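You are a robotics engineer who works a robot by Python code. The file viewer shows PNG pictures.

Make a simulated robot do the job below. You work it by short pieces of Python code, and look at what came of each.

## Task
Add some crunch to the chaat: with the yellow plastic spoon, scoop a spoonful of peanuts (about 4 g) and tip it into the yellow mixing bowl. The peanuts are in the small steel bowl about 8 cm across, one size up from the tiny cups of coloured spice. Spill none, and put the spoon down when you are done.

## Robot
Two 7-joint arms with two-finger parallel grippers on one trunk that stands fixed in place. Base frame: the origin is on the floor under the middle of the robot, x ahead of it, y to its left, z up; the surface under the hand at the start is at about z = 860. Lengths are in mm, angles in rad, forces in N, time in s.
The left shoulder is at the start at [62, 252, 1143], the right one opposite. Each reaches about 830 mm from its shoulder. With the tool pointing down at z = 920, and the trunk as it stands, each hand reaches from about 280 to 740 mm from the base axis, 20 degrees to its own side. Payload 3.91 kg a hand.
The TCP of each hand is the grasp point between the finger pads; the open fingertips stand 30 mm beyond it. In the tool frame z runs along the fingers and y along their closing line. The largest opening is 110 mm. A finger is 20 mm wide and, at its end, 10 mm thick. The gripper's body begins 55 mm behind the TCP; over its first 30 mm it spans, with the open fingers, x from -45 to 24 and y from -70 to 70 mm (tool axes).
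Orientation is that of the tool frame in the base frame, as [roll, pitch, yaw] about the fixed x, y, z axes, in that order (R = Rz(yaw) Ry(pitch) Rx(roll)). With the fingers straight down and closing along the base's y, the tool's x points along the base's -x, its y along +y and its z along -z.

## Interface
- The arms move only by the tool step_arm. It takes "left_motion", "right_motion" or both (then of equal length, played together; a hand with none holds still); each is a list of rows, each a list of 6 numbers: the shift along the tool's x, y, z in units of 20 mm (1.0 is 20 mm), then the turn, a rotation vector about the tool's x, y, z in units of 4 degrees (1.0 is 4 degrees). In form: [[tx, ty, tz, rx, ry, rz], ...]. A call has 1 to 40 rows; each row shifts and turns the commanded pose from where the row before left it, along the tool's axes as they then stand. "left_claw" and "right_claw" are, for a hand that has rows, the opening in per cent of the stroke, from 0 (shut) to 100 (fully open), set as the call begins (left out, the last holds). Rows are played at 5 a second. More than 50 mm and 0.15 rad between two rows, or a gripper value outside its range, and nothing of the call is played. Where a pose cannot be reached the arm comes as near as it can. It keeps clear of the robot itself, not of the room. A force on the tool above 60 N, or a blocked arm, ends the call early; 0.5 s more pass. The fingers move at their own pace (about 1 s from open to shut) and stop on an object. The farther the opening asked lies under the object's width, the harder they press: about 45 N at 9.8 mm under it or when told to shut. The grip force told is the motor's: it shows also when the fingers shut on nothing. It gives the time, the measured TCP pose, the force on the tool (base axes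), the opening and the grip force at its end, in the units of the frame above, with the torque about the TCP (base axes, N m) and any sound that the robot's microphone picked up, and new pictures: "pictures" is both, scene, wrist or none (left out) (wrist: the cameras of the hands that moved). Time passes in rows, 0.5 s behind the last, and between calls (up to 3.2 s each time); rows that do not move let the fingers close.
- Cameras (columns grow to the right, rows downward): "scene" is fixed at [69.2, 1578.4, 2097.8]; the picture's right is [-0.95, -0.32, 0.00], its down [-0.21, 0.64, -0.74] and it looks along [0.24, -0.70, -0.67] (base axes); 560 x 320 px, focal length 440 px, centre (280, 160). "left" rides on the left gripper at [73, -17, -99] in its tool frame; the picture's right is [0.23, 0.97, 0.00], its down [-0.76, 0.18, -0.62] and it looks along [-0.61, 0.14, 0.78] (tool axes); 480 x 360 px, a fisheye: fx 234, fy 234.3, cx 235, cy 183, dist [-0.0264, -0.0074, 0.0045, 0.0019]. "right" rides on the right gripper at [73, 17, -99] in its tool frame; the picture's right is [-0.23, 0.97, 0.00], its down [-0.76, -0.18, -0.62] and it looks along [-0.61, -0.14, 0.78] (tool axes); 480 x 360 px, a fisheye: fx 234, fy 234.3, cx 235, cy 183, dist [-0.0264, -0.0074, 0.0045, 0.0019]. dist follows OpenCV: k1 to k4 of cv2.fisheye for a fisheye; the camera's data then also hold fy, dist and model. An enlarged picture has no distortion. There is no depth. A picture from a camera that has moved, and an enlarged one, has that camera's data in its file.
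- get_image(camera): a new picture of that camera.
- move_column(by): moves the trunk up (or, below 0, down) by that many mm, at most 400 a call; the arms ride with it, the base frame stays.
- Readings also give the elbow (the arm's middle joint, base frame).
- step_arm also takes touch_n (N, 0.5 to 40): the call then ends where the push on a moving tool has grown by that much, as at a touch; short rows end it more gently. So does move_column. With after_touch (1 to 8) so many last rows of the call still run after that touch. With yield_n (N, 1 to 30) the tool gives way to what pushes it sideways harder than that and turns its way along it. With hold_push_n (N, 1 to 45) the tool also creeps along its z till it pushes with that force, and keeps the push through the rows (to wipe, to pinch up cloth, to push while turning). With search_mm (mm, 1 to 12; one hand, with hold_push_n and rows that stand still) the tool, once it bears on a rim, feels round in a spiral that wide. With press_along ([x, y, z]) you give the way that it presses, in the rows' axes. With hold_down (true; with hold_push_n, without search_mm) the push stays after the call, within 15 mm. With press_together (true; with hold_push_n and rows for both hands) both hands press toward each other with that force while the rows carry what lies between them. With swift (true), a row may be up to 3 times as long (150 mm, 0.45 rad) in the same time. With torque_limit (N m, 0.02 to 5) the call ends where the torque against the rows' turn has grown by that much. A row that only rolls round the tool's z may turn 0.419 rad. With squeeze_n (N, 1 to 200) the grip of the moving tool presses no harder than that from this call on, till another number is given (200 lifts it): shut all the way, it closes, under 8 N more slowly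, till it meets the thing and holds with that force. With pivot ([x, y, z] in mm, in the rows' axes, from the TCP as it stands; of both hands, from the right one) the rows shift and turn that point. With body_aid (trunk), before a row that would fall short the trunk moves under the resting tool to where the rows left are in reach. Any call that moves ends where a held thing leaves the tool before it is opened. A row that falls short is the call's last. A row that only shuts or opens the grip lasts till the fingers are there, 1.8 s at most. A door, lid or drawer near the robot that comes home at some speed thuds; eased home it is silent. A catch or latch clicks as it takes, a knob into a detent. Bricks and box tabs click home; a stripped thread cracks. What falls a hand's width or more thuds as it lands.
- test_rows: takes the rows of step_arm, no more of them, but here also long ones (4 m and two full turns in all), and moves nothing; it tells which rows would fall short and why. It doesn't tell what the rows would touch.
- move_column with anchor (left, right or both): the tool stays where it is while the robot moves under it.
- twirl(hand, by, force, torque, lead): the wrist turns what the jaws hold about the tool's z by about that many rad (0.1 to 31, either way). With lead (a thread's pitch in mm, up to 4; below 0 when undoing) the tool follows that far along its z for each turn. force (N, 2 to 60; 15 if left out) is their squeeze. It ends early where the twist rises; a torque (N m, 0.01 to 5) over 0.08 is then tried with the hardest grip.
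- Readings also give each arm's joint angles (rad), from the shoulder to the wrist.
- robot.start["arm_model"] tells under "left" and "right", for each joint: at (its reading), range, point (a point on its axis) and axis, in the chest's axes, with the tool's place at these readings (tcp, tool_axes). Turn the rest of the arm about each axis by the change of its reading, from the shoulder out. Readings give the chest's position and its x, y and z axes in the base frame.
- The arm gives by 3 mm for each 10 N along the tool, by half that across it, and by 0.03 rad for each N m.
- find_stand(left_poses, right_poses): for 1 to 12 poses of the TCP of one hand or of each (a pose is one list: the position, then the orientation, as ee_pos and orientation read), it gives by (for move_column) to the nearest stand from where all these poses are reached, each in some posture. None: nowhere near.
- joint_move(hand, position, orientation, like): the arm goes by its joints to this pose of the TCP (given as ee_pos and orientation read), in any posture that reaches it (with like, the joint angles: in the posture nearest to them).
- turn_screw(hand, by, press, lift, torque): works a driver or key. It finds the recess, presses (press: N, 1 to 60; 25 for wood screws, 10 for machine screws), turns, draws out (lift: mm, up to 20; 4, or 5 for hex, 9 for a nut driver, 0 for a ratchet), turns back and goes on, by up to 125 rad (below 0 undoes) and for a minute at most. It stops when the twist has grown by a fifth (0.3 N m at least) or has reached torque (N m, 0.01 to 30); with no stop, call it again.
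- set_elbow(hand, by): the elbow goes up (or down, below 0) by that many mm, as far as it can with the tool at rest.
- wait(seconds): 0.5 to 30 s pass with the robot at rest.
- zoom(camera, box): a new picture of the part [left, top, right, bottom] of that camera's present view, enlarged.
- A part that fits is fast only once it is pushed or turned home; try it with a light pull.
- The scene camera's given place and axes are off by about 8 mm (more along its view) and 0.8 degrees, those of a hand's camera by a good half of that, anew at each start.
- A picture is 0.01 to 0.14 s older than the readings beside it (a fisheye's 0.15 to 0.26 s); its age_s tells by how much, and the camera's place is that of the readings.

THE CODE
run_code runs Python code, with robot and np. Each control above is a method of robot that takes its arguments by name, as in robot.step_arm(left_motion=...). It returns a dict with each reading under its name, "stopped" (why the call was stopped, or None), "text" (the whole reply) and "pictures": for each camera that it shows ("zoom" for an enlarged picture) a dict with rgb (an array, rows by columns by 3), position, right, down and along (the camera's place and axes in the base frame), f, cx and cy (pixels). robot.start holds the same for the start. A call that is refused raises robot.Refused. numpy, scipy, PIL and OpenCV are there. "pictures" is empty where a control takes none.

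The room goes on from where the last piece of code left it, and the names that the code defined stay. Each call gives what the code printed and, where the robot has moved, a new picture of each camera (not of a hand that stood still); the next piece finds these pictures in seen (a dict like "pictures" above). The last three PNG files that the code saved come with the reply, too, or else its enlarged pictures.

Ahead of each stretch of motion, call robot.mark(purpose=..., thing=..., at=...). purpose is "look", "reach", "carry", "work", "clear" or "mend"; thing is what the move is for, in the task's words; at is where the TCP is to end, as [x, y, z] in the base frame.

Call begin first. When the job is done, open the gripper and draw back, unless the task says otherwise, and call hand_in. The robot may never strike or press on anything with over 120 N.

Request:
begin()

```text
The code runs in /workdir/runs/start0.
time_s: 0.0
left_ee_pos: [362.6, 420.6, 1185.8]
left_orientation: [3.141, 0.0, 3.139]
left_ft_force: [-0.1, 0.0, 0.2]
left_moment: [0.0, -0.04, -0.01]
left_width: 110.0
left_grip_force: 0.1
left_joint angles: [0.459, 2.03, 0.419, 1.923, 2.157, -1.761, 0.511]
left_elbow: [89.5, 544.3, 1302.0]
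right_ee_pos: [427.9, 54.6, 1204.5]
right_orientation: [3.141, -0.001, -3.141]
right_ft_force: [-0.9, 0.0, 0.3]
right_moment: [-0.02, 0.04, -0.01]
right_width: 110.1
right_grip_force: 0.0
right_joint angles: [2.456, 0.014, -1.33, 1.339, -1.192, 1.888, -1.703]
right_elbow: [363.4, -227.9, 1285.5]
trunk travel left (down, up): [-406.0, 108.0]
chest position: [44.4, 0.7, 1151.9]
chest axes: [[0.8972, -0.0002, -0.4415], [0.0002, 1.0, 0.0], [0.4415, -0.0001, 0.8972]]
at 0 s; pictures: scene, right, left
```

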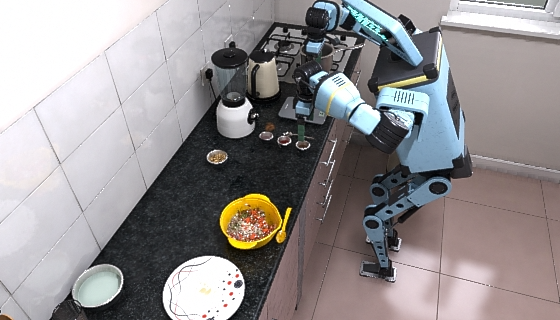

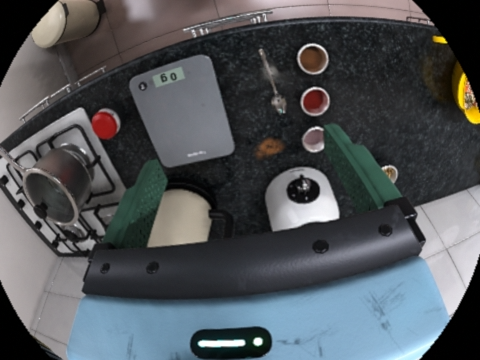

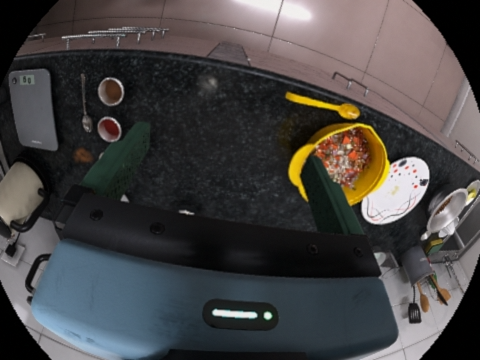

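```python
import json
print({k:(v if k not in('pictures',) else None) for k,v in robot.start.items() if k!='text'})
for c,p in robot.start['pictures'].items():
    print(c,{k:v for k,v in p.items() if k!='rgb'})
z1=robot.zoom(camera='scene',box=[190,135,250,175])
z2=robot.zoom(camera='scene',box=[210,185,310,255])
z3=robot.zoom(camera='left',box=[275,70,375,145])
for z in (z1,z2,z3):
    print({k:(v if k!='rgb' else v.shape) for k,v in z['pictures']['zoom'].items()})
```

```text
{'stopped': None, 'time_s': 0.0, 'left_ee_pos': [362.6, 420.6, 1185.8], 'left_orientation': [3.141, 0.0, 3.139], 'left_ft_force': [-0.1, 0.0, 0.2], 'left_moment': [0.0, -0.04, -0.01], 'left_width': 110.0, 'left_grip_force': 0.1, 'left_joint angles': [0.459, 2.03, 0.419, 1.923, 2.157, -1.761, 0.511], 'left_elbow': [89.5, 544.3, 1302.0], 'right_ee_pos': [427.9, 54.6, 1204.5], 'right_orientation': [3.141, -0.001, -3.141], 'right_ft_force': [-0.9, 0.0, 0.3], 'right_moment': [-0.02, 0.04, -0.01], 'right_width': 110.1, 'right_grip_force': 0.0, 'right_joint angles': [2.456, 0.014, -1.33, 1.339, -1.192, 1.888, -1.703], 'right_elbow': [363.4, -227.9, 1285.5], 'trunk travel left (down, up)': [-406.0, 108.0], 'chest position': [44.4, 0.7, 1151.9], 'chest axes': [[0.8972, -0.0002, -0.4415], [0.0002, 1.0, 0.0], [0.4415, -0.0001, 0.8972]], 'pictures': None, 'arm_model': {'left': {'at': [0.45832, 2.03034, 0.4194, 1.92388, 2.15653, -1.76174, 0.51068], 'range': [[-1.15192, 2.96706], [-0.40143, 2.56563], [-2.56563, 2.56563], [0.03491, 2.51327], [-2.86234, 2.86234], [-2.00713, 2.00713], [-3.00197, 3.00197]], 'point': [[20.0, 182.0, 0.0], [20.0, 252.0, 0.0], [0.4, 341.5, 39.7], [-25.6, 544.8, 154.3], [43.0, 521.1, 227.1], [186.1, 421.0, 341.7], [210.4, 420.9, 292.4]], 'axis': [[0.0, -1.0, 0.0], [0.8968, 0.0, 0.4425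], [0.1963, -0.8962, -0.3978], [0.7274, 0.4052, -0.5539], [-0.6849, 0.4793, -0.5488], [-0.4381, -0.8727, -0.2155], [-0.4417, 0.0001, 0.8972]], 'slides': [False, False, False, False, False, False, False], 'tcp': [270.0, 420.9, 171.2], 'tool_axes': [[-0.8972, -0.0006, -0.4417], [-0.0005, 1.0, -0.0004], [0.4417, -0.0001, -0.8972]]}, 'right': {'at': [2.45568, 0.01431, -1.33012, 1.33849, -1.19189, 1.88827, -1.70362], 'range': [[-1.15192, 2.96706], [-0.40143, 2.56563], [-2.56563, 2.56563], [0.03491, 2.51327], [-2.86234, 2.86234], [-2.00713, 2.00713], [-3.00197, 3.00197]], 'point': [[20.0, -182.0, 0.0], [20.0, -252.0, 0.0], [83.2, -253.4, 77.3], [225.5, -227.6, 262.4], [242.7, -142.2, 316.8], [237.5, 54.5, 386.9], [261.8, 54.5, 337.6]], 'axis': [[0.0, -1.0, 0.0], [0.7739, 0.0, -0.6334], [0.6333, -0.0143, 0.7738], [-0.7537, -0.2384, 0.6125], [-0.0252, 0.9417, 0.3355], [-0.889, 0.1324, -0.4384], [0.4422, 0.0, -0.8969]], 'slides': [False, False, False, False, False, False, False], 'tcp': [321.5, 54.5, 216.5], 'tool_axes': [[-0.8969, 0.0, -0.4422], [0.0, 1.0, 0.0], [0.4422, 0.0, -0.8969]]}}}
scene {'position': array([  69.2, 1578.4, 2097.8]), 'right': array([-0.9482, -0.3178,  0.    ]), 'down': array([-0.2138,  0.638 , -0.7397]), 'along': array([ 0.2351, -0.7014, -0.6729]), 'f': 439.6, 'cx': 280.0, 'cy': 160.0, 'age_s': 0.107}
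right {'position': array([ 353.4,   71.5, 1303.3]), 'right': array([2.271e-01, 9.739e-01, 1.000e-04]), 'down': array([ 0.761 , -0.1774,  0.624 ]), 'along': array([ 0.6078, -0.1417, -0.7814]), 'f': 234.0, 'cx': 235.0, 'cy': 183.0, 'fy': 234.3, 'dist': array([-0.0264, -0.0074,  0.0045,  0.0019]), 'model': 'fisheye', 'age_s': 0.23}
left {'position': array([ 290.1,  403.9, 1284.2]), 'right': array([-2.274e-01,  9.739e-01, -2.000e-04]), 'down': array([0.7619, 0.178 , 0.6227]), 'along': array([ 0.6065,  0.1414, -0.7825]), 'f': 234.0, 'cx': 235.0, 'cy': 183.0, 'fy': 234.3, 'dist': array([-0.0264, -0.0074,  0.0045,  0.0019]), 'model': 'fisheye', 'age_s': 0.174}
{'position': array([  69.2, 1578.4, 2097.8]), 'right': array([-0.9482, -0.3178,  0.    ]), 'down': array([-0.2138,  0.638 , -0.7397]), 'along': array([ 0.2351, -0.7014, -0.6729]), 'f': 3516.8, 'cx': 760.0, 'cy': 200.0, 'age_s': 0.107, 'rgb': (320, 560, 3)}
{'position': array([  69.2, 1578.4, 2097.8]), 'right': array([-0.9482, -0.3178,  0.    ]), 'down': array([-0.2138,  0.638 , -0.7397]), 'along': array([ 0.2351, -0.7014, -0.6729]), 'f': 2009.6, 'cx': 371.4, 'cy': -114.3, 'age_s': 0.107, 'rgb': (320, 560, 3)}
{'position': array([ 290.1,  403.9, 1284.2]), 'right': array([-2.274e-01,  9.739e-01, -2.000e-04]), 'down': array([0.7619, 0.178 , 0.6227]), 'along': array([ 0.6065,  0.1414, -0.7825]), 'f': 801.5, 'cx': -140.1, 'cy': 555.9, 'age_s': 0.174, 'rgb': (480, 480, 3)}
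at 0 s; pictures: 002_zoom.png, 003_zoom.png, 004_zoom.png
```

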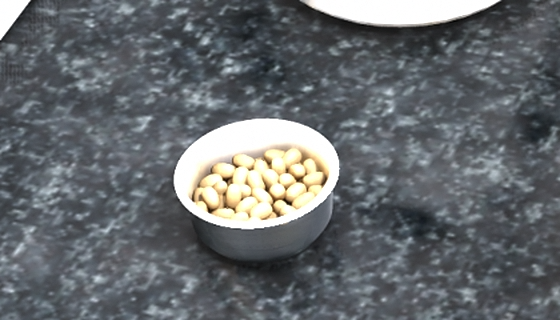

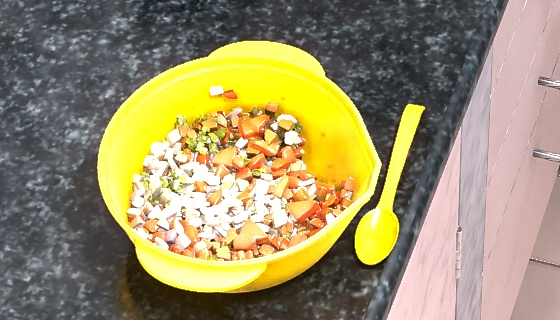

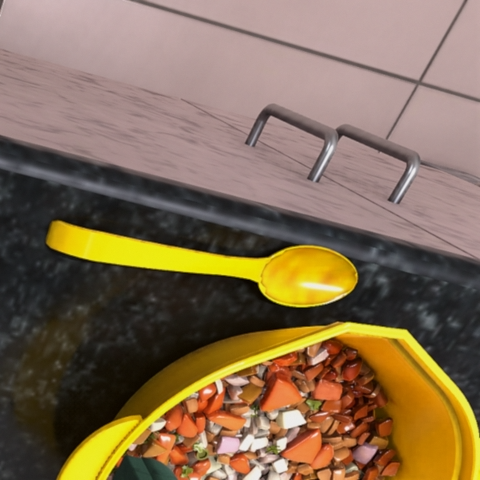

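```python
import cv2
from PIL import Image
from scipy.spatial.transform import Rotation as Rot
np.set_printoptions(precision=2,suppress=True)
def ray(p,u,v):
    if p.get('model')=='fisheye':
        K=np.array([[p['f'],0,p['cx']],[0,p['fy'],p['cy']],[0,0,1]])
        x,y=cv2.fisheye.undistortPoints(np.array([[[u,v]]],float),K,np.array(p['dist']))[0,0]
    else:
        x=(u-p['cx'])/p['f'];y=(v-p['cy'])/p['f']
    d=p['along']+x*p['right']+y*p['down']
    return np.array(p['position'],float),d/np.linalg.norm(d)
def onz(p,u,v,z):
    o,d=ray(p,u,v);return o+d*(z-o[2])/d[2]
def proj(p,X):
    X=np.atleast_2d(X)-p['position']
    c=np.stack([X@p['right'],X@p['down'],X@p['along']],1)
    if p.get('model')=='fisheye':
        r=np.hypot(c[:,0],c[:,1]);th=np.arctan2(r,c[:,2]);k=p['dist']
        td=th*(1+k[0]*th**2+k[1]*th**4+k[2]*th**6+k[3]*th**8)
        return np.stack([p['cx']+p['f']*td*c[:,0]/r,p['cy']+p['fy']*td*c[:,1]/r],1)
    return np.stack([p['cx']+p['f']*c[:,0]/c[:,2],p['cy']+p['f']*c[:,1]/c[:,2]],1)
def tri(*obs):
    A=np.zeros((3,3));b=np.zeros(3);rs=[ray(*o) for o in obs]
    for o,d in rs:
        M=np.eye(3)-np.outer(d,d);A+=M;b+=M@o
    X=np.linalg.solve(A,b)
    return X,[round(float(np.linalg.norm(np.cross(X-o,d))),1) for o,d in rs]
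def Z(cam,box): return robot.zoom(camera=cam,box=box)['pictures']['zoom']
def save(p,name,s=2):
    im=Image.fromarray(np.asarray(p['rgb'] if isinstance(p,dict) else p).astype('uint8'));im.resize((int(im.width*s),int(im.height*s)),Image.LANCZOS).save(name)
P1,P2,P3=[z['pictures']['zoom'] for z in (z1,z2,z3)]
print('handle end',tri((P2,416,105),(P3,48,235)))
print('tip',tri((P2,369,265),(P3,358,281)))
print('neck',tri((P2,385,209),(P3,262,269)))
for n,a,b in [('end',(416,105),(48,235)),('tip',(369,265),(358,281)),('neck',(385,209),(262,269))]:
    print(n,onz(P2,*a,866),onz(P3,*b,866))
S1=Z('scene',[260,200,310,250]);save(S1,'a.png')
L1=Z('left',[280,75,325,120]);save(L1,'b.png')
R1=Z('right',[365,150,415,200]);save(R1,'c.png')
```

```text
handle end (array([387.7 , 526.81, 858.3 ]), [4.7, 4.7])
tip (array([372.  , 694.19, 861.23]), [4.6, 4.6])
neck (array([377.2 , 640.52, 862.79]), [4.9, 4.9])
end [380.94 534.23 866.  ] [390.65 524.96 866.  ]
tip [366.16 698.19 866.  ] [375.68 691.71 866.  ]
neck [371.41 643.69 866.  ] [381.47 639.42 866.  ]
at 0 s; pictures: a.png, b.png, c.png
```

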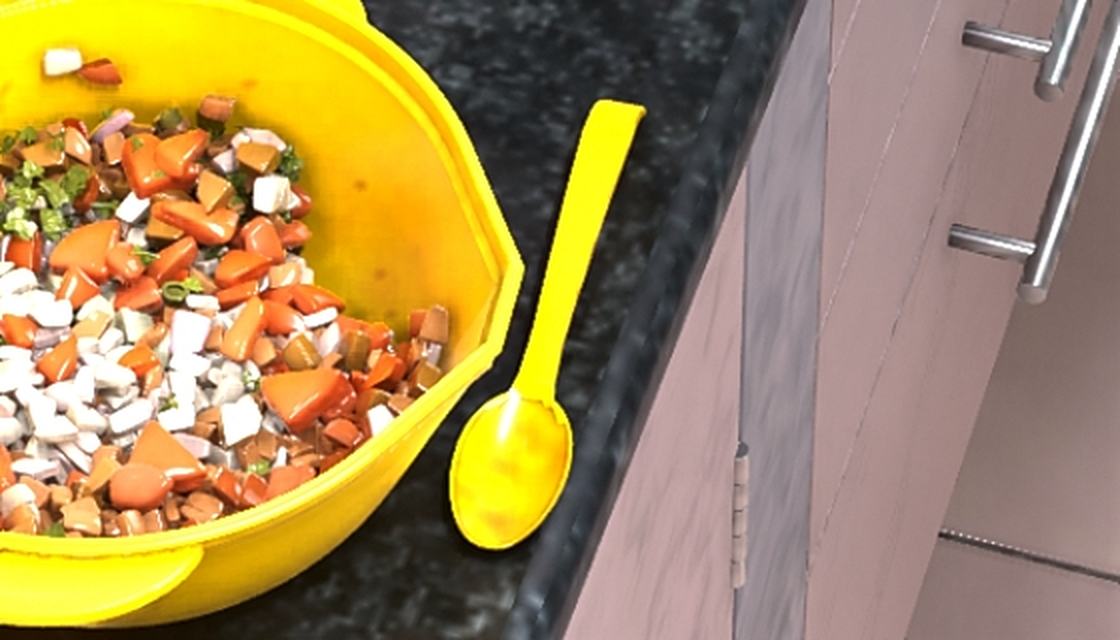

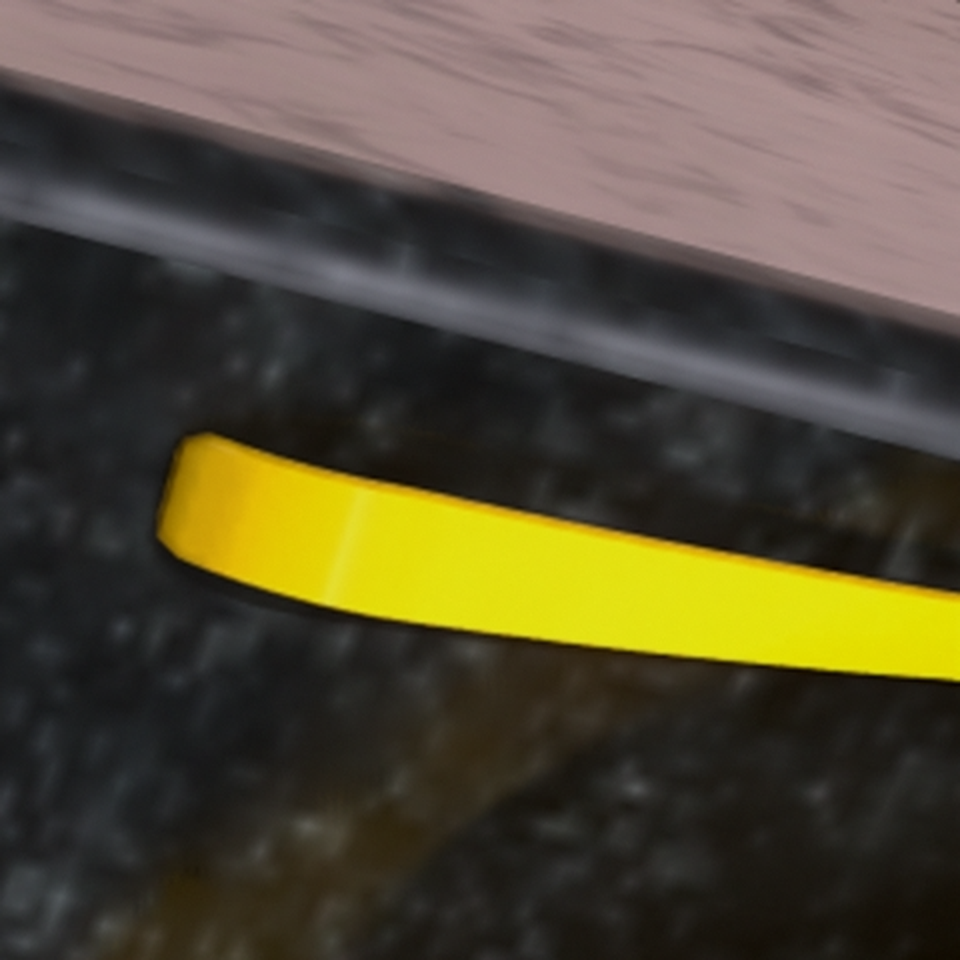

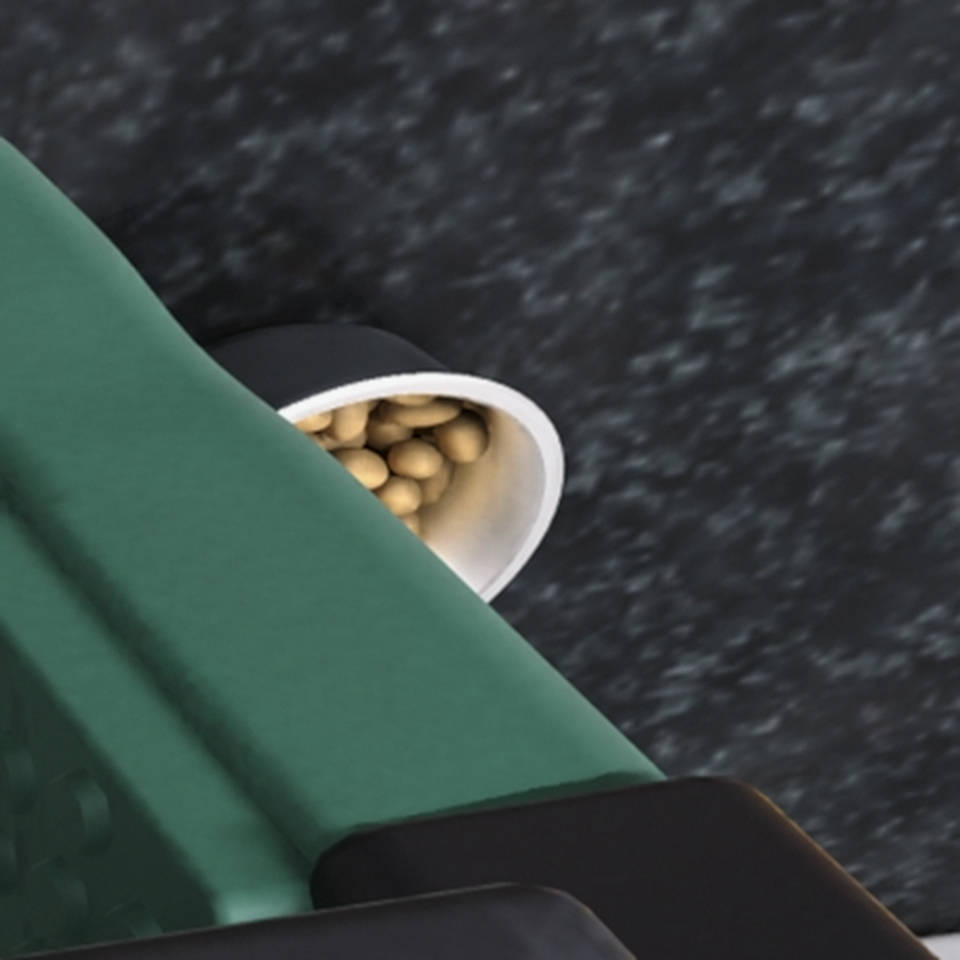

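```python
st=robot.start['pictures']
for z in (885,890,895,900):
    pts=[onz(P1,u,v,z) for u,v in [(174,180),(339,167),(262,118),(250,229)]]
    print(z,np.array(pts),np.linalg.norm(pts[0]-pts[1]),np.linalg.norm(pts[2]-pts[3]))
    print('  R',[onz(R1,u/2,v/2,z) for u,v in [(280,410),(430,372),(564,465),(488,602)]])
print('mix bowl')
for z in (940,960,980):
    print(z,np.array([onz(P2,u,v,z) for u,v in [(98,160),(380,165),(260,58),(200,262),(265,41),(200,291)]]))
print('spout',tri((S1,523/2,265/2),(P3,340,323)),tri((S1,502/2,352/2),(P3,407,331)))
print('blender base',[onz(st['scene'],u,v,860) for u,v in [(217,128),(237,139),(256,125)]])
S2=Z('scene',[200,140,235,172]);save(S2,'a.png')
S3=Z('scene',[180,30,360,180]);save(S3,'b.png')
L2=Z('left',[140,160,240,235]);save(L2,'c.png')
```

```text
885 [[784.36 395.74 885.  ]
 [707.72 359.44 885.  ]
 [761.67 336.7  885.  ]
 [731.58 417.3  885.  ]] 84.80553050529672 86.03132820695308
  R [array([717.95, 370.15, 885.  ]), array([714.89, 396.9 , 885.  ]), array([745.52, 429.1 , 885.  ]), array([780.8 , 423.77, 885.  ])]
890 [[781.41 400.62 890.  ]
 [705.09 364.46 890.  ]
 [758.81 341.82 890.  ]
 [728.85 422.09 890.  ]] 84.45590348309462 85.67664759923969
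  R [array([713.59, 366.58, 890.  ]), array([710.57, 393.01, 890.  ]), array([740.84, 424.83, 890.  ]), array([775.69, 419.56, 890.  ])]
895 [[778.46 405.49 895.  ]
 [702.45 369.49 895.  ]
 [755.96 346.94 895.  ]
 [726.12 426.88 895.  ]] 84.10627646089273 85.32196699152644
  R [array([709.23, 363.01, 895.  ]), array([706.25, 389.12, 895.  ]), array([736.15, 420.55, 895.  ]), array([770.58, 415.35, 895.  ])]
900 [[775.52 410.37 900.  ]
 [699.82 374.51 900.  ]
 [753.1  352.06 900.  ]
 [723.39 431.67 900.  ]] 83.75664943869074 84.96728638381305
  R [array([704.87, 359.44, 900.  ]), array([701.93, 385.23, 900.  ]), array([731.46, 416.28, 900.  ]), array([765.48, 411.14, 900.  ])]
mix bowl
940 [[570.28 723.99 940.  ]
 [369.7  661.83 940.  ]
 [492.7  589.22 940.  ]
 [462.94 786.72 940.  ]
 [495.46 570.93 940.  ]
 [453.48 809.96 940.  ]]
960 [[561.62 738.75 960.  ]
 [364.51 677.66 960.  ]
 [485.38 606.31 960.  ]
 [456.13 800.39 960.  ]
 [488.09 588.34 960.  ]
 [446.84 823.24 960.  ]]
980 [[552.97 753.51 980.  ]
 [359.32 693.49 980.  ]
 [478.07 623.4  980.  ]
 [449.33 814.07 980.  ]
 [480.73 605.74 980.  ]
 [440.2  836.51 980.  ]]
spout (array([376.95, 650.78, 929.6 ]), [4.6, 4.6]) (array([372.73, 681.86, 931.1 ]), [4.8, 4.8])
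blender base [array([842.11, 174.16, 860.  ]), array([725.53, 217.85, 860.  ]), array([681.82,  97.  , 860.  ])]
at 0 s; pictures: a.png, b.png, c.png
```

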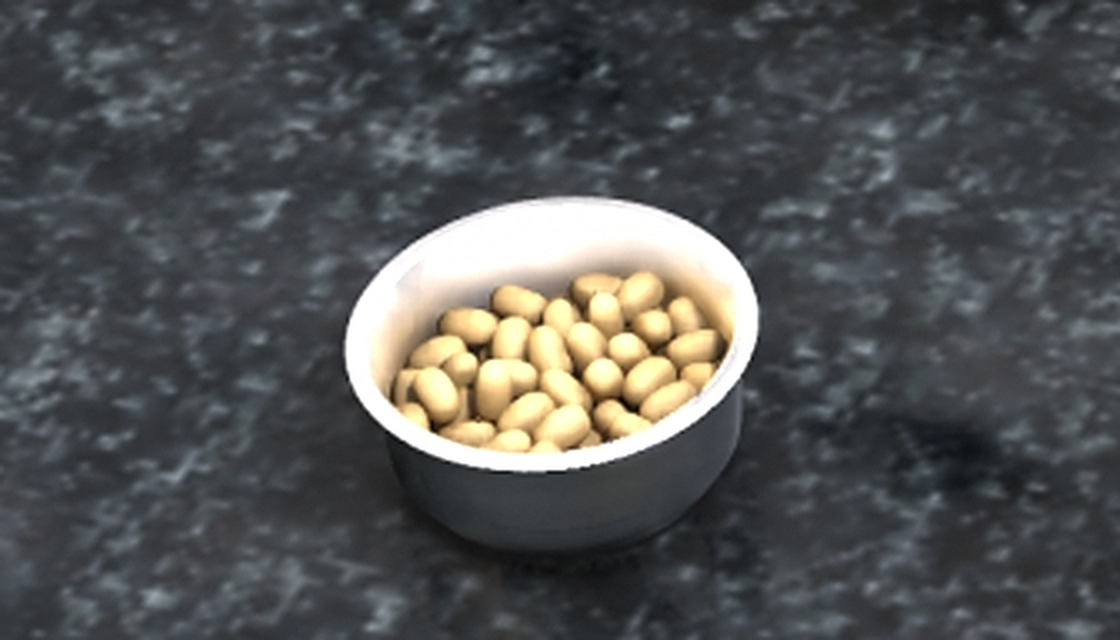

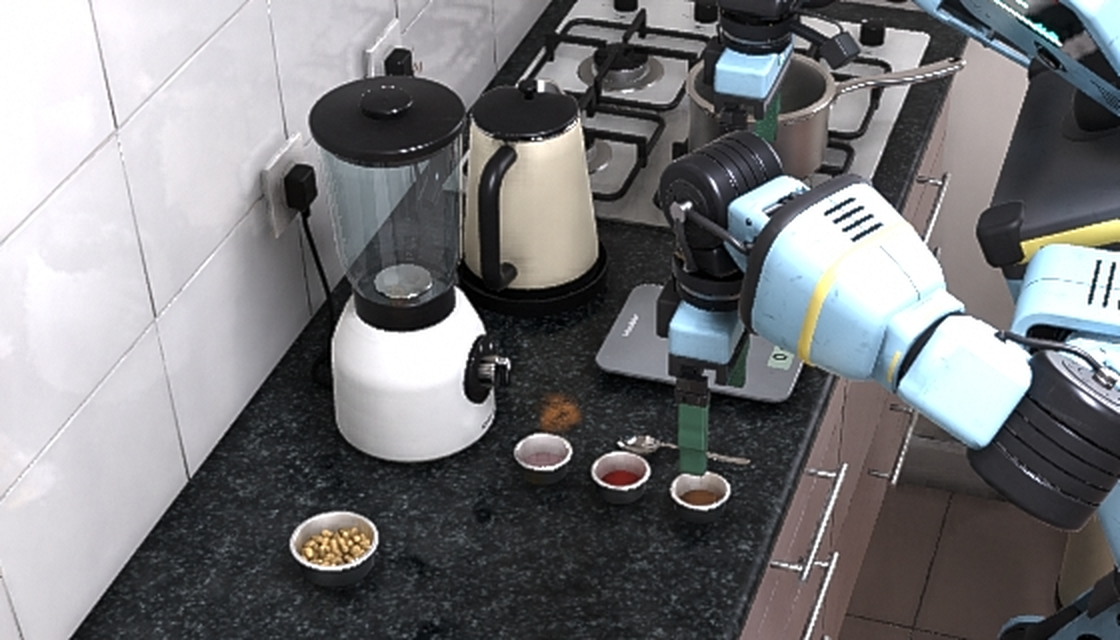

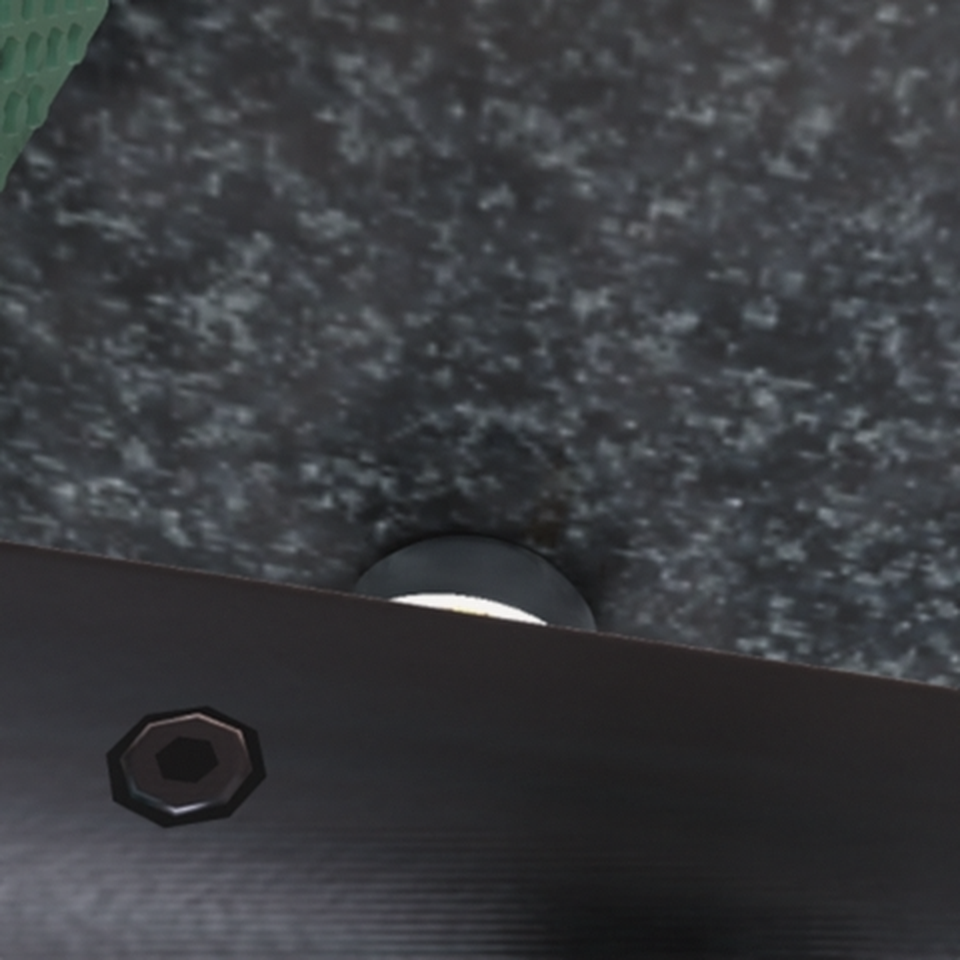

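```python
def Rof(o): return Rot.from_euler('xyz',o).as_matrix()
def pose(r,h='left'): return np.array(r[h+'_ee_pos'],float),Rof(r[h+'_orientation'])
views={}
views['L0']=dict(pose=pose(robot.start),full=robot.get_image(camera='left')['pictures']['left'],
   z={n:Z('left',b) for n,b in dict(handle=[280,75,330,125],bowl=[325,90,367,132],spoon=[280,62,366,148],t1=[150,70,290,210],t2=[60,50,160,150],t3=[220,80,320,180],mix=[280,105,395,220]).items()})
views['S0']=dict(z={n:Z('scene',b) for n,b in dict(spoon=[260,200,310,250],nuts=[200,140,235,172],t1=[180,130,320,210],t2=[180,180,320,260]).items()})
def Rspoon(head,pitch,roll=0):
    # heading of the spoon (deg), pitch: tip down positive
    return Rot.from_euler('ZYX',[head,pitch,roll],degrees=True).as_matrix()
def Rgrip(a):
    a=np.radians(a);return np.array([[np.cos(a),0,np.sin(a)],[0,-1,0],[np.sin(a),0,-np.cos(a)]]).T
def rows_of(start,poses):
    p,R=start;rows=[]
    for q,Q in poses:
        rows.append(list(R.T@(q-p)/20)+list(np.degrees(Rot.from_matrix(R.T@Q).as_rotvec())/4));p,R=q,Q
    return [[float(x) for x in r] for r in rows]
cmd=pose(robot.start)
for al in (45,55):
  for hd in (15,40):
    G=Rgrip(al);a=np.radians(al)
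    tcp_s=np.array([-135-24*np.sin(a),0,24*np.cos(a)+4])  # TCP from the spoon's tip, spoon axes
    def at(tip,h,pi): 
        S=Rspoon(h,pi);return np.array(tip)+S@tcp_s,S@G
    d=np.array([np.cos(np.radians(hd)),np.sin(np.radians(hd)),0]);C=np.array([748,382,0])
    ps=[at([376,692,960],95,0),at([376,692,868],95,0),at([376,692,1000],95,0),at(C-15*d+[0,0,930],hd,55),at(C-18*d+[0,0,864],hd,65),at(C+28*d+[0,0,864],hd,35),at(C+33*d+[0,0,900],hd,0),at(C+33*d+[0,0,980],hd,0),at([490,700,980],65,0),at([485,690,925],65,60)]
    t=robot.test_rows(left_motion=rows_of(cmd,ps));print(al,hd,t['text'])
    print(robot.find_stand(left_poses=[list(map(float,p))+list(map(float,Rot.from_matrix(R).as_euler('xyz'))) for p,R in ps])['text'])
save(views['L0']['z']['bowl'],'a.png');save(views['L0']['z']['spoon'],'b.png');save(views['L0']['z']['mix'],'c.png')
```

```text
45 15 left hand would fall short: row 4, 5, 6 (row 4: joint 2 at its end (1 is at the shoulder); short by 38.0 mm and 0.192 rad; another posture of the arm reaches the last pose; with body_aid the robot looks for a place from which the rows are in reach)
by: None
45 40 left hand would fall short: row 4, 5, 6 (row 4: joint 2 at its end (1 is at the shoulder); short by 56.0 mm and 0.192 rad; another posture of the arm reaches the last pose; with body_aid the robot looks for a place from which the rows are in reach)
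by: None
55 15 left hand would fall short: row 4, 5, 6 (row 4: joint 2 at its end (1 is at the shoulder); short by 10.0 mm and 0.052 rad; another posture of the arm reaches the last pose; with body_aid the robot looks for a place from which the rows are in reach)
by: None
55 40 left hand would fall short: row 4, 5, 6 (row 4: joint 2 at its end (1 is at the shoulder); short by 36.0 mm and 0.14 rad; another posture of the arm reaches the last pose; with body_aid the robot looks for a place from which the rows are in reach)
by: None
at 0 s; pictures: scene, a.png, b.png, c.png
```

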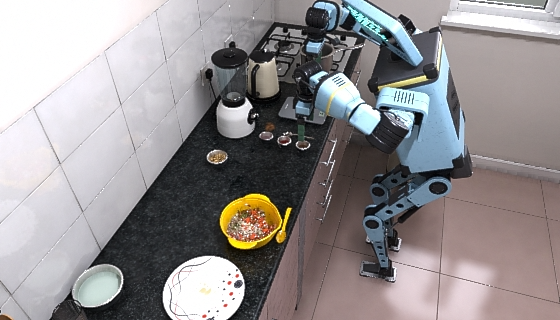

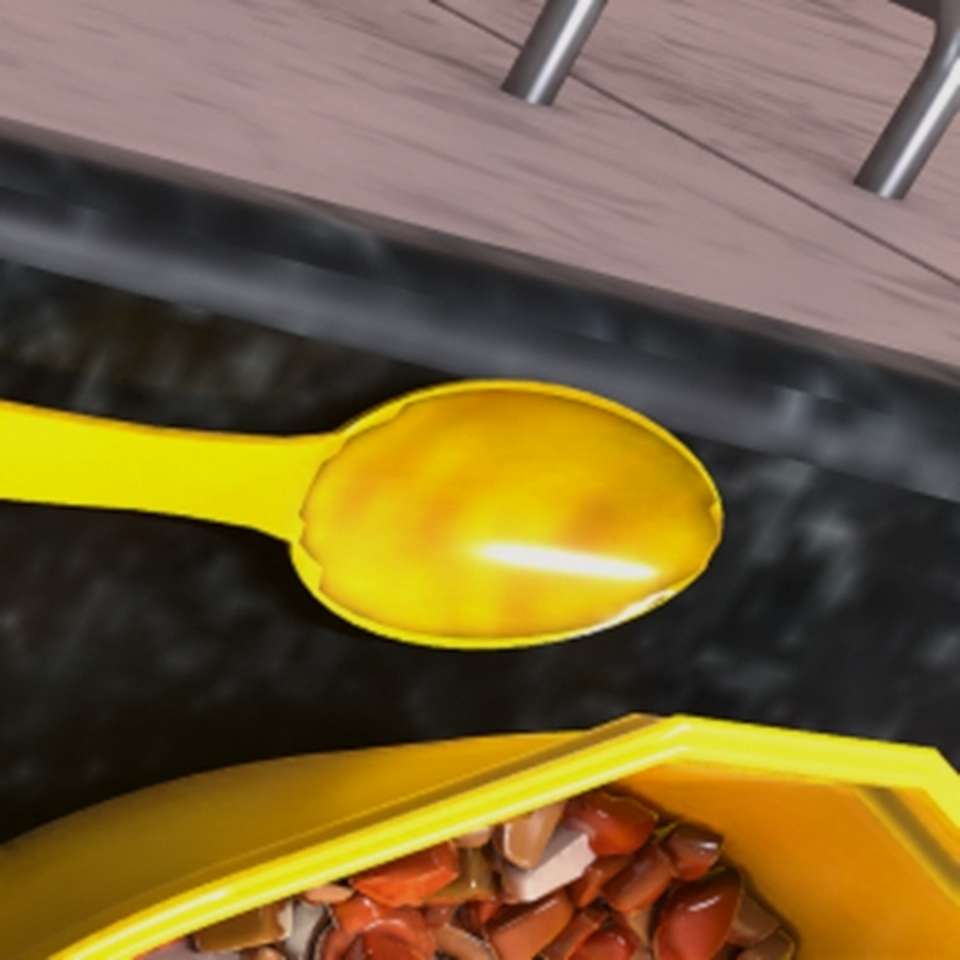

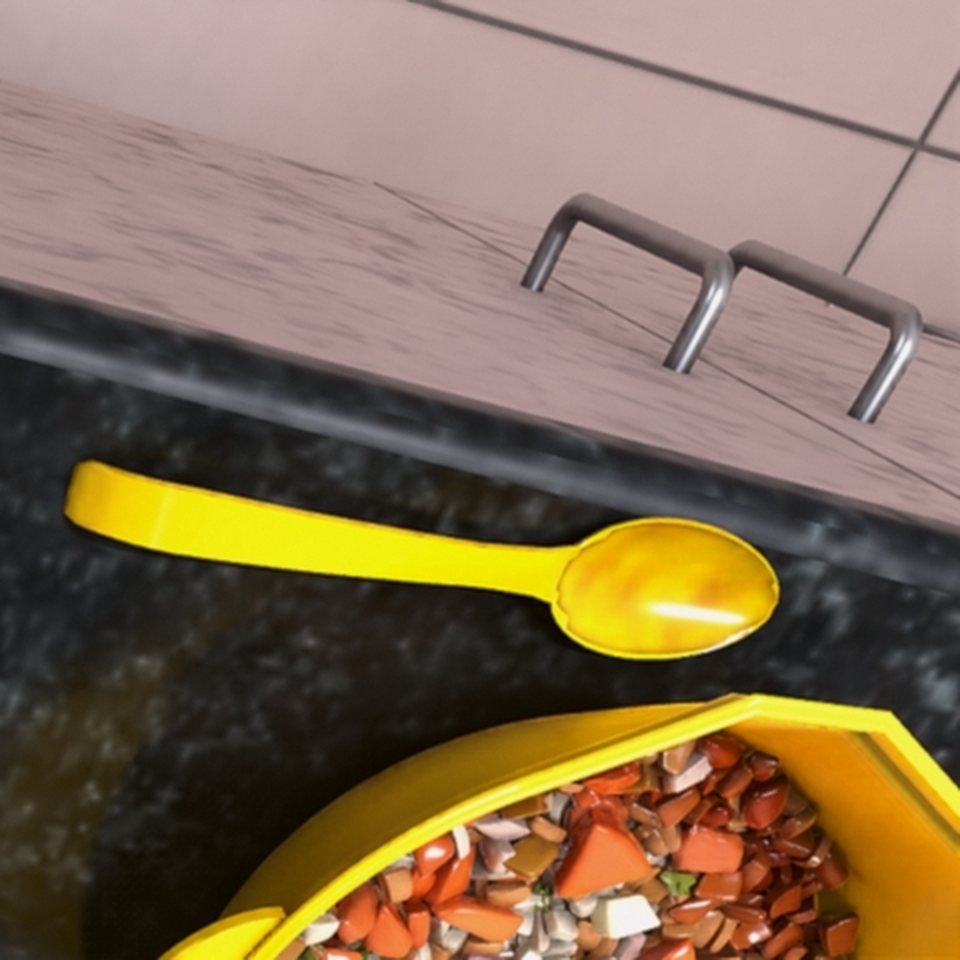

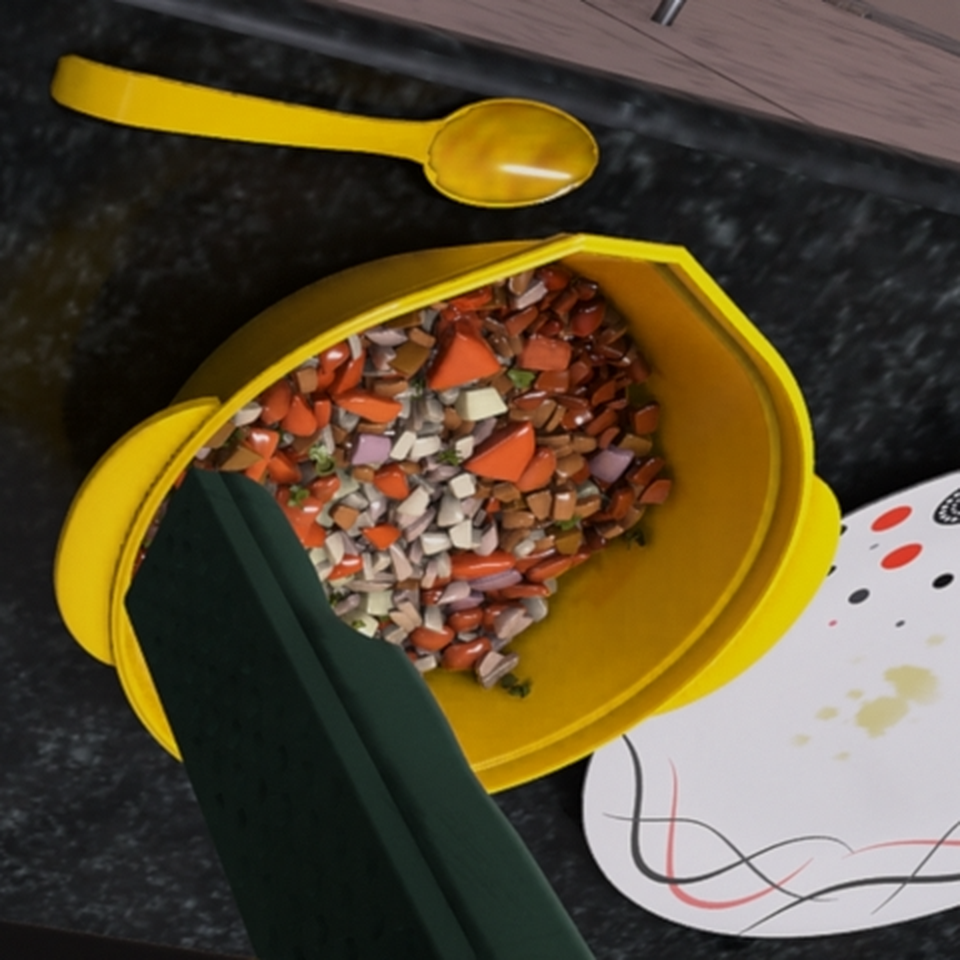

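```python
from scipy.optimize import least_squares
AM=robot.start['arm_model']['left']
chest=(np.array(robot.start['chest position']),np.array(robot.start['chest axes']).T)
lo,hi=np.array(AM['range']).T
def fk(q,chest=chest):
    R=np.eye(3);t=np.zeros(3);pts=[]
    for i in range(7):
        p=np.array(AM['point'][i]);a=np.array(AM['axis'][i]);a=a/np.linalg.norm(a)
        pts.append(R@p+t)
        Ri=Rot.from_rotvec(a*(q[i]-AM['at'][i])).as_matrix()
        t=R@(p-Ri@p)+t;R=R@Ri
    c,Cm=chest
    return c+Cm@(R@np.array(AM['tcp'])+t),Cm@R@np.array(AM['tool_axes']).T,np.array([c+Cm@p for p in pts])
q0=np.array(robot.start['left_joint angles'])
p,R,pts=fk(q0);print(p,R,pts)
for q4 in (0.035,0.2,0.4,0.6,0.8,1.0):
    q=q0.copy();q[3]=q4;_,_,pts=fk(q);print(q4,np.linalg.norm(pts[5]-pts[1]))
def P6(p,R): return list(map(float,p))+list(map(float,Rot.from_matrix(R).as_euler('xyz')))
for al in (45,55,60):
  for hd in (-10,10,30):
    G=Rgrip(al);a=np.radians(al)
    tcp_s=np.array([-135-24*np.sin(a),0,24*np.cos(a)+4])
    d=np.array([np.cos(np.radians(hd)),np.sin(np.radians(hd)),0]);C=np.array([748,382,0])
    ps=[at([376,692,868],95,0),at(C-15*d+[0,0,905],hd,55),at(C-18*d+[0,0,864],hd,65),at(C+10*d+[0,0,864],hd,55),at(C+28*d+[0,0,864],hd,40),at(C+33*d+[0,0,900],hd,0),at([490,700,980],65,0),at([485,690,925],65,60)]
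    print(al,hd,[round(np.linalg.norm(p-190*R[:,2]-pts[1])) for p,R in ps],[robot.find_stand(left_poses=[P6(p,R)])['by'] for p,R in ps])
```

```text
[ 362.48  421.61 1186.48] [[-1. -0.  0.]
 [-0.  1. -0.]
 [-0. -0. -1.]] [[  62.38  182.7  1143.07]
 [  62.39  252.7  1143.07]
 [  62.32  342.21 1187.31]
 [  89.56  545.55 1301.55]
 [ 183.24  521.94 1336.66]
 [ 362.27  421.98 1376.49]
 [ 362.37  421.8  1321.53]]
0.035 640.8661449943168
0.2 642.7187719704558
0.4 639.1128640969389
0.6 629.1312387569802
0.8 612.8743142393155
1.0 590.505595423297
45 -10 [391, 655, 701, 674, 613, 477, 360, 610] [0.0, None, None, None, -100.0, 0.0, 0.0, 0.0]
45 10 [391, 651, 701, 672, 607, 453, 360, 610] [0.0, None, None, None, 0.0, 0.0, 0.0, 0.0]
45 30 [391, 654, 701, 674, 613, 474, 360, 610] [0.0, None, None, None, -100.0, 0.0, 0.0, 0.0]
55 -10 [394, 621, 668, 640, 580, 464, 342, 577] [0.0, None, None, None, 0.0, 0.0, 0.0, 0.0]
55 10 [394, 615, 666, 635, 570, 436, 342, 577] [0.0, None, None, None, -100.0, 0.0, 0.0, 0.0]
55 30 [394, 621, 668, 639, 579, 460, 342, 577] [0.0, None, None, None, -100.0, 0.0, 0.0, 0.0]
60 -10 [397, 604, 651, 623, 564, 460, 336, 560] [0.0, 0.0, None, None, -100.0, 0.0, 0.0, 0.0]
60 10 [397, 596, 648, 617, 552, 431, 336, 560] [0.0, 0.0, None, None, -100.0, 0.0, 0.0, 0.0]
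60 30 [397, 603, 651, 622, 562, 457, 336, 560] [0.0, 0.0, None, None, -100.0, 0.0, 0.0, 0.0]
at 0 s; pictures: scene
```

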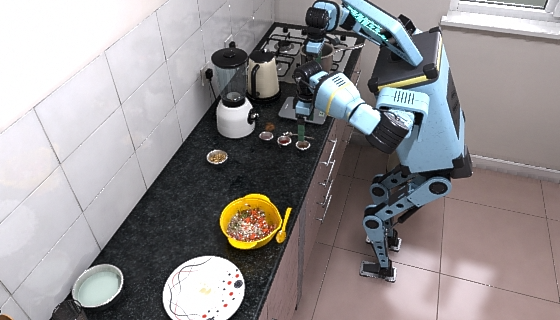

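```python
def ik(p,R,qi,w=0.5,margin=0.05,ch=None):
    ch=ch or chest
    def f(q):
        pp,RR,_=fk(q,ch);return np.r_[pp-p,200*Rot.from_matrix(RR.T@R).as_rotvec(),w*(q-qi)]
    s=least_squares(f,np.clip(qi,lo+margin+1e-3,hi-margin-1e-3),bounds=(lo+margin,hi-margin),max_nfev=60)
    return s.x,np.linalg.norm(s.fun[:6])
rng=np.random.default_rng(0)
al=55;hd=11
G=Rgrip(al);a=np.radians(al);tcp_s=np.array([-135-24*np.sin(a),0,24*np.cos(a)+4])
d=np.array([np.cos(np.radians(hd)),np.sin(np.radians(hd)),0])
for n,(p,R) in dict(grasp=at([376,692,868],95,0),scoop=at(C+[0,0,864],hd,52),level=at(C+33*d+[0,0,900],hd,0),over=at([490,700,980],65,0),tip=at([485,690,925],65,55)).items():
    sols=[]
    for k in range(25):
        q,e=ik(p,R,rng.uniform(lo,hi))
        if e<1: sols.append(np.r_[q,fk(q)[2][3]])
    print(n);print(np.array(sorted(sols,key=lambda s:s[1])))
G1=Z('scene',[275,75,335,150]);save(G1,'a.png',3)
```

```text
grasp
[[   2.29   -0.35    2.37    2.01    2.06   -0.14   -0.38  376.79  157.63
  1204.12]
 [   2.29   -0.35    2.37    2.01   -1.08    0.14    2.76  376.8   157.63
  1204.08]
 [   2.29   -0.35    2.37    2.01   -1.08    0.14    2.77  376.8   157.63
  1204.1 ]
 [   2.29   -0.35    2.37    2.01    2.06   -0.14   -0.37  376.79  157.63
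  1204.13]
 [   2.29   -0.35    2.37    2.01   -1.08    0.14    2.77  376.79  157.63
  1204.1 ]
 [   2.29   -0.35    2.37    2.01   -1.08    0.14    2.77  376.79  157.63
  1204.1 ]
 [   0.8    -0.17    0.56    2.01    2.04    1.5     0.71  196.74  213.64
   839.7 ]
 [   0.61    0.33    0.19    2.01    2.42    1.96    1.06  137.9   365.54
   837.83]
 [   2.39    1.14   -2.52    2.01   -2.23    1.78    2.62  214.99  548.18
  1175.  ]
 [   1.85    1.28   -1.84    2.01   -2.42    1.96    2.44  182.35  563.08
  1113.18]
 [   1.85    1.28   -1.84    2.01    0.72   -1.96   -0.7   182.31  563.11
  1113.38]
 [  -0.72    2.01    0.59    2.01    0.92   -1.76   -0.51  217.87  546.08
  1180.07]
 [  -0.64    2.08    0.46    2.01   -2.17    1.7     2.68  229.03  537.09
  1197.53]
 [  -0.59    2.15    0.36    2.01   -2.12    1.63    2.72  240.58  526.13
  1214.45]
 [  -0.48    2.52    0.01    2.01    1.23   -1.26   -0.25  298.2   447.23
  1277.82]]
scoop
[[   1.95   -0.19    1.2     0.85    1.89    1.74   -0.41  394.17  215.97
  1129.4 ]
 [   2.3    -0.17    2.07    0.85    1.09    1.38   -0.38  386.7   221.64
  1217.01]
 [   1.76   -0.04    0.58    0.85   -0.62   -1.96    2.9   390.14  256.81
  1078.47]
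 [   1.76   -0.04    0.58    0.85   -0.62   -1.96    2.9   390.14  256.82
  1078.47]
 [   1.76   -0.04    0.58    0.85   -0.62   -1.96    2.9   390.14  256.84
  1078.47]
 [   1.74    0.39   -0.48    0.85   -2.52    1.96    0.26  369.46  367.35
  1078.47]
 [   1.74    0.39   -0.48    0.85   -2.52    1.96    0.26  369.45  367.37
  1078.46]
 [   1.96    0.57   -1.21    0.85   -1.85    1.72    0.43  357.74  408.53
  1133.09]
 [   1.98    0.58   -1.27    0.85    1.34   -1.7    -2.71  356.98  410.2
  1138.31]
 [   2.22    0.58   -1.87    0.85    1.8    -1.49   -2.71  353.16  410.21
  1190.56]
 [   2.19    0.58   -1.79    0.85   -1.41    1.51    0.44  353.48  411.54
  1183.65]
 [   2.09    0.59   -1.55    0.85   -1.59    1.6     0.45  354.68  413.31
  1162.55]]
level
[[   1.05   -0.35    0.58    1.84   -0.21   -1.25    2.64  260.04  153.65
   892.6 ]
 [   1.05   -0.35    0.58    1.84   -0.21   -1.25    2.64  260.04  153.65
   892.6 ]
 [   1.05   -0.35    0.58    1.84   -0.21   -1.25    2.64  260.04  153.65
   892.6 ]
 [   1.05   -0.35    0.58    1.84   -0.21   -1.25    2.64  260.04  153.65
   892.6 ]
 [   1.05   -0.35    0.58    1.84   -0.21   -1.25    2.64  260.04  153.65
   892.6 ]
 [   1.05   -0.35    0.58    1.84   -0.21   -1.25    2.64  260.04  153.65
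   892.6 ]
 [   1.01   -0.3     0.52    1.84   -0.18   -1.27    2.71  254.11  169.96
   882.29]
 [   0.92   -0.1     0.32    1.84   -0.09   -1.3     2.95  236.42  229.97
   858.81]
 [   2.33    0.92   -2.34    1.84   -2.73    0.85    1.82  278.45  503.62
  1187.48]
 [   1.22    0.94   -0.86    1.84    0.35   -1.12   -2.1   225.29  507.83
  1001.7 ]
 [   1.27    0.96   -0.93    1.84   -2.78    1.11    1.08  227.4   511.6
  1011.34]
 [   1.35    0.99   -1.05    1.84    0.37   -1.09   -1.99  230.9   517.11
  1027.73]
 [   1.43    1.01   -1.16    1.84   -2.76    1.07    1.2   234.27  520.64
  1041.69]
 [   2.07    1.02   -1.98    1.84    0.42   -0.93   -1.55  261.59  520.88
  1139.17]
 [   1.54    1.03   -1.3     1.84   -2.75    1.04    1.27  238.53  523.81
  1058.88]
 [  -0.89    2.19    0.9     1.84   -2.73    0.87    1.74  273.08  510.26
  1172.79]
 [  -0.61    2.42    0.44    1.84    0.35   -0.75   -0.99  302.18  461.95
  1244.67]
 [  -0.56    2.52    0.33    1.84    0.31   -0.72   -0.84  311.62  439.7
  1263.58]
 [  -0.56    2.52    0.33    1.84    0.31   -0.72   -0.84  311.62  439.7
  1263.58]]
over
[[   1.3    -0.35    0.96    2.21    2.33    1.26   -0.31  313.74  161.12
   942.94]
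 [   2.67   -0.22    2.35    2.21    0.05   -0.41    0.92  338.81  199.42
  1322.97]
 [   2.72   -0.18    2.4     2.21    0.18   -0.42    0.75  332.26  214.
  1336.16]
 [   0.78    0.32    0.41    2.21    2.72    1.82    0.42  186.27  369.59
   855.67]
 [   0.51    1.22    0.03    2.21   -2.81    1.86    1.44   98.06  565.63
  1031.62]
 [   0.98    1.53   -0.63    2.21   -2.6     1.72    1.75   99.35  584.39
  1127.74]
 [   1.63    1.54   -1.29    2.21   -2.59    1.71    1.78  100.28  584.57
  1136.12]
 [   2.2     1.54   -1.87    2.21    0.57   -1.7    -1.35  100.69  584.58
  1140.73]
 [   1.75    1.55   -1.41    2.21   -2.58    1.71    1.78  100.39  584.57
  1137.12]
 [   1.68    1.55   -1.34    2.21    0.56   -1.71   -1.36  100.18  584.59
  1136.65]
 [   1.83    1.55   -1.5     2.21   -2.58    1.7     1.78  100.48  584.57
  1137.81]
 [   1.91    1.55   -1.58    2.21   -2.58    1.7     1.78  100.56  584.57
  1138.43]
 [   1.97    1.55   -1.64    2.21    0.56   -1.7    -1.36  100.46  584.59
  1138.92]
 [   1.86    1.55   -1.53    2.21    0.56   -1.7    -1.36  100.36  584.59
  1138.1 ]
 [  -1.04    1.6     1.37    2.21   -2.58    1.7     1.79  100.74  584.57
  1139.96]
 [  -0.24    1.62    0.55    2.21   -2.56    1.68    1.82  102.2   584.32
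  1150.78]
 [   0.06    1.67    0.22    2.21   -2.53    1.64    1.87  105.2   583.
  1169.22]
 [   0.17    1.88   -0.01    2.21   -2.43    1.51    2.05  120.59  569.34
  1232.31]
 [   0.17    1.88   -0.01    2.21    0.71   -1.5    -1.09  120.54  569.25
  1232.67]
 [   0.17    1.91   -0.02    2.21    0.72   -1.49   -1.07  122.47  567.14
  1238.65]
 [   0.12    2.16   -0.14    2.21   -2.34    1.3     2.27  151.23  530.7
  1305.66]
 [   0.03    2.48   -0.26    2.21    0.85   -1.05   -0.62  195.8   463.89
  1364.91]
 [   0.02    2.52   -0.27    2.21    0.85   -1.01   -0.59  201.88  454.17
  1370.14]]
tip
[[   2.36    0.13    1.65    1.28    1.22    1.55   -0.26  371.48  325.35
  1246.96]
 [   2.17    0.14    1.41    1.28    1.47    1.75   -0.3   383.8   327.62
  1194.97]
 [   1.98    0.19    1.16    1.28   -1.4    -1.96    2.85  383.97  343.2
  1140.96]
 [   1.98    0.19    1.16    1.28   -1.4    -1.96    2.85  383.97  343.2
  1140.96]
 [   1.98    0.19    1.16    1.28   -1.4    -1.96    2.85  383.97  343.2
  1140.96]
 [   1.98    0.19    1.16    1.28   -1.4    -1.96    2.85  383.97  343.2
  1140.95]
 [   1.98    0.19    1.16    1.28   -1.4    -1.96    2.85  383.97  343.2
  1140.96]
 [   1.98    0.19    1.16    1.28    1.74    1.96   -0.29  383.92  343.39
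  1140.9 ]
 [   1.98    0.19    1.16    1.28    1.74    1.96   -0.29  383.92  343.39
  1140.9 ]
 [   1.85    1.32   -0.98    1.28   -1.74    1.96    1.05  170.84  568.69
  1140.84]
 [   1.85    1.32   -0.98    1.28    1.4    -1.96   -2.09  170.68  568.75
  1140.91]
 [   1.85    1.32   -0.98    1.28    1.4    -1.96   -2.09  170.67  568.75
  1140.9 ]
 [   1.85    1.32   -0.98    1.28    1.4    -1.96   -2.09  170.66  568.75
  1140.87]
 [   2.46    1.35   -1.78    1.28    1.6    -1.8    -2.08  157.87  570.68
  1180.37]
 [  -0.35    1.83    0.92    1.28   -1.43    1.71    1.05  153.59  568.1
  1204.85]
 [  -0.13    1.9     0.56    1.28   -1.29    1.61    1.03  151.71  561.99
  1232.39]
 [  -0.09    1.92    0.5     1.28    1.88   -1.58   -2.12  151.63  560.1
  1238.74]
 [  -0.06    1.95    0.43    1.28    1.91   -1.56   -2.13  151.9   557.72
  1245.85]]
at 0 s; pictures: a.png
```

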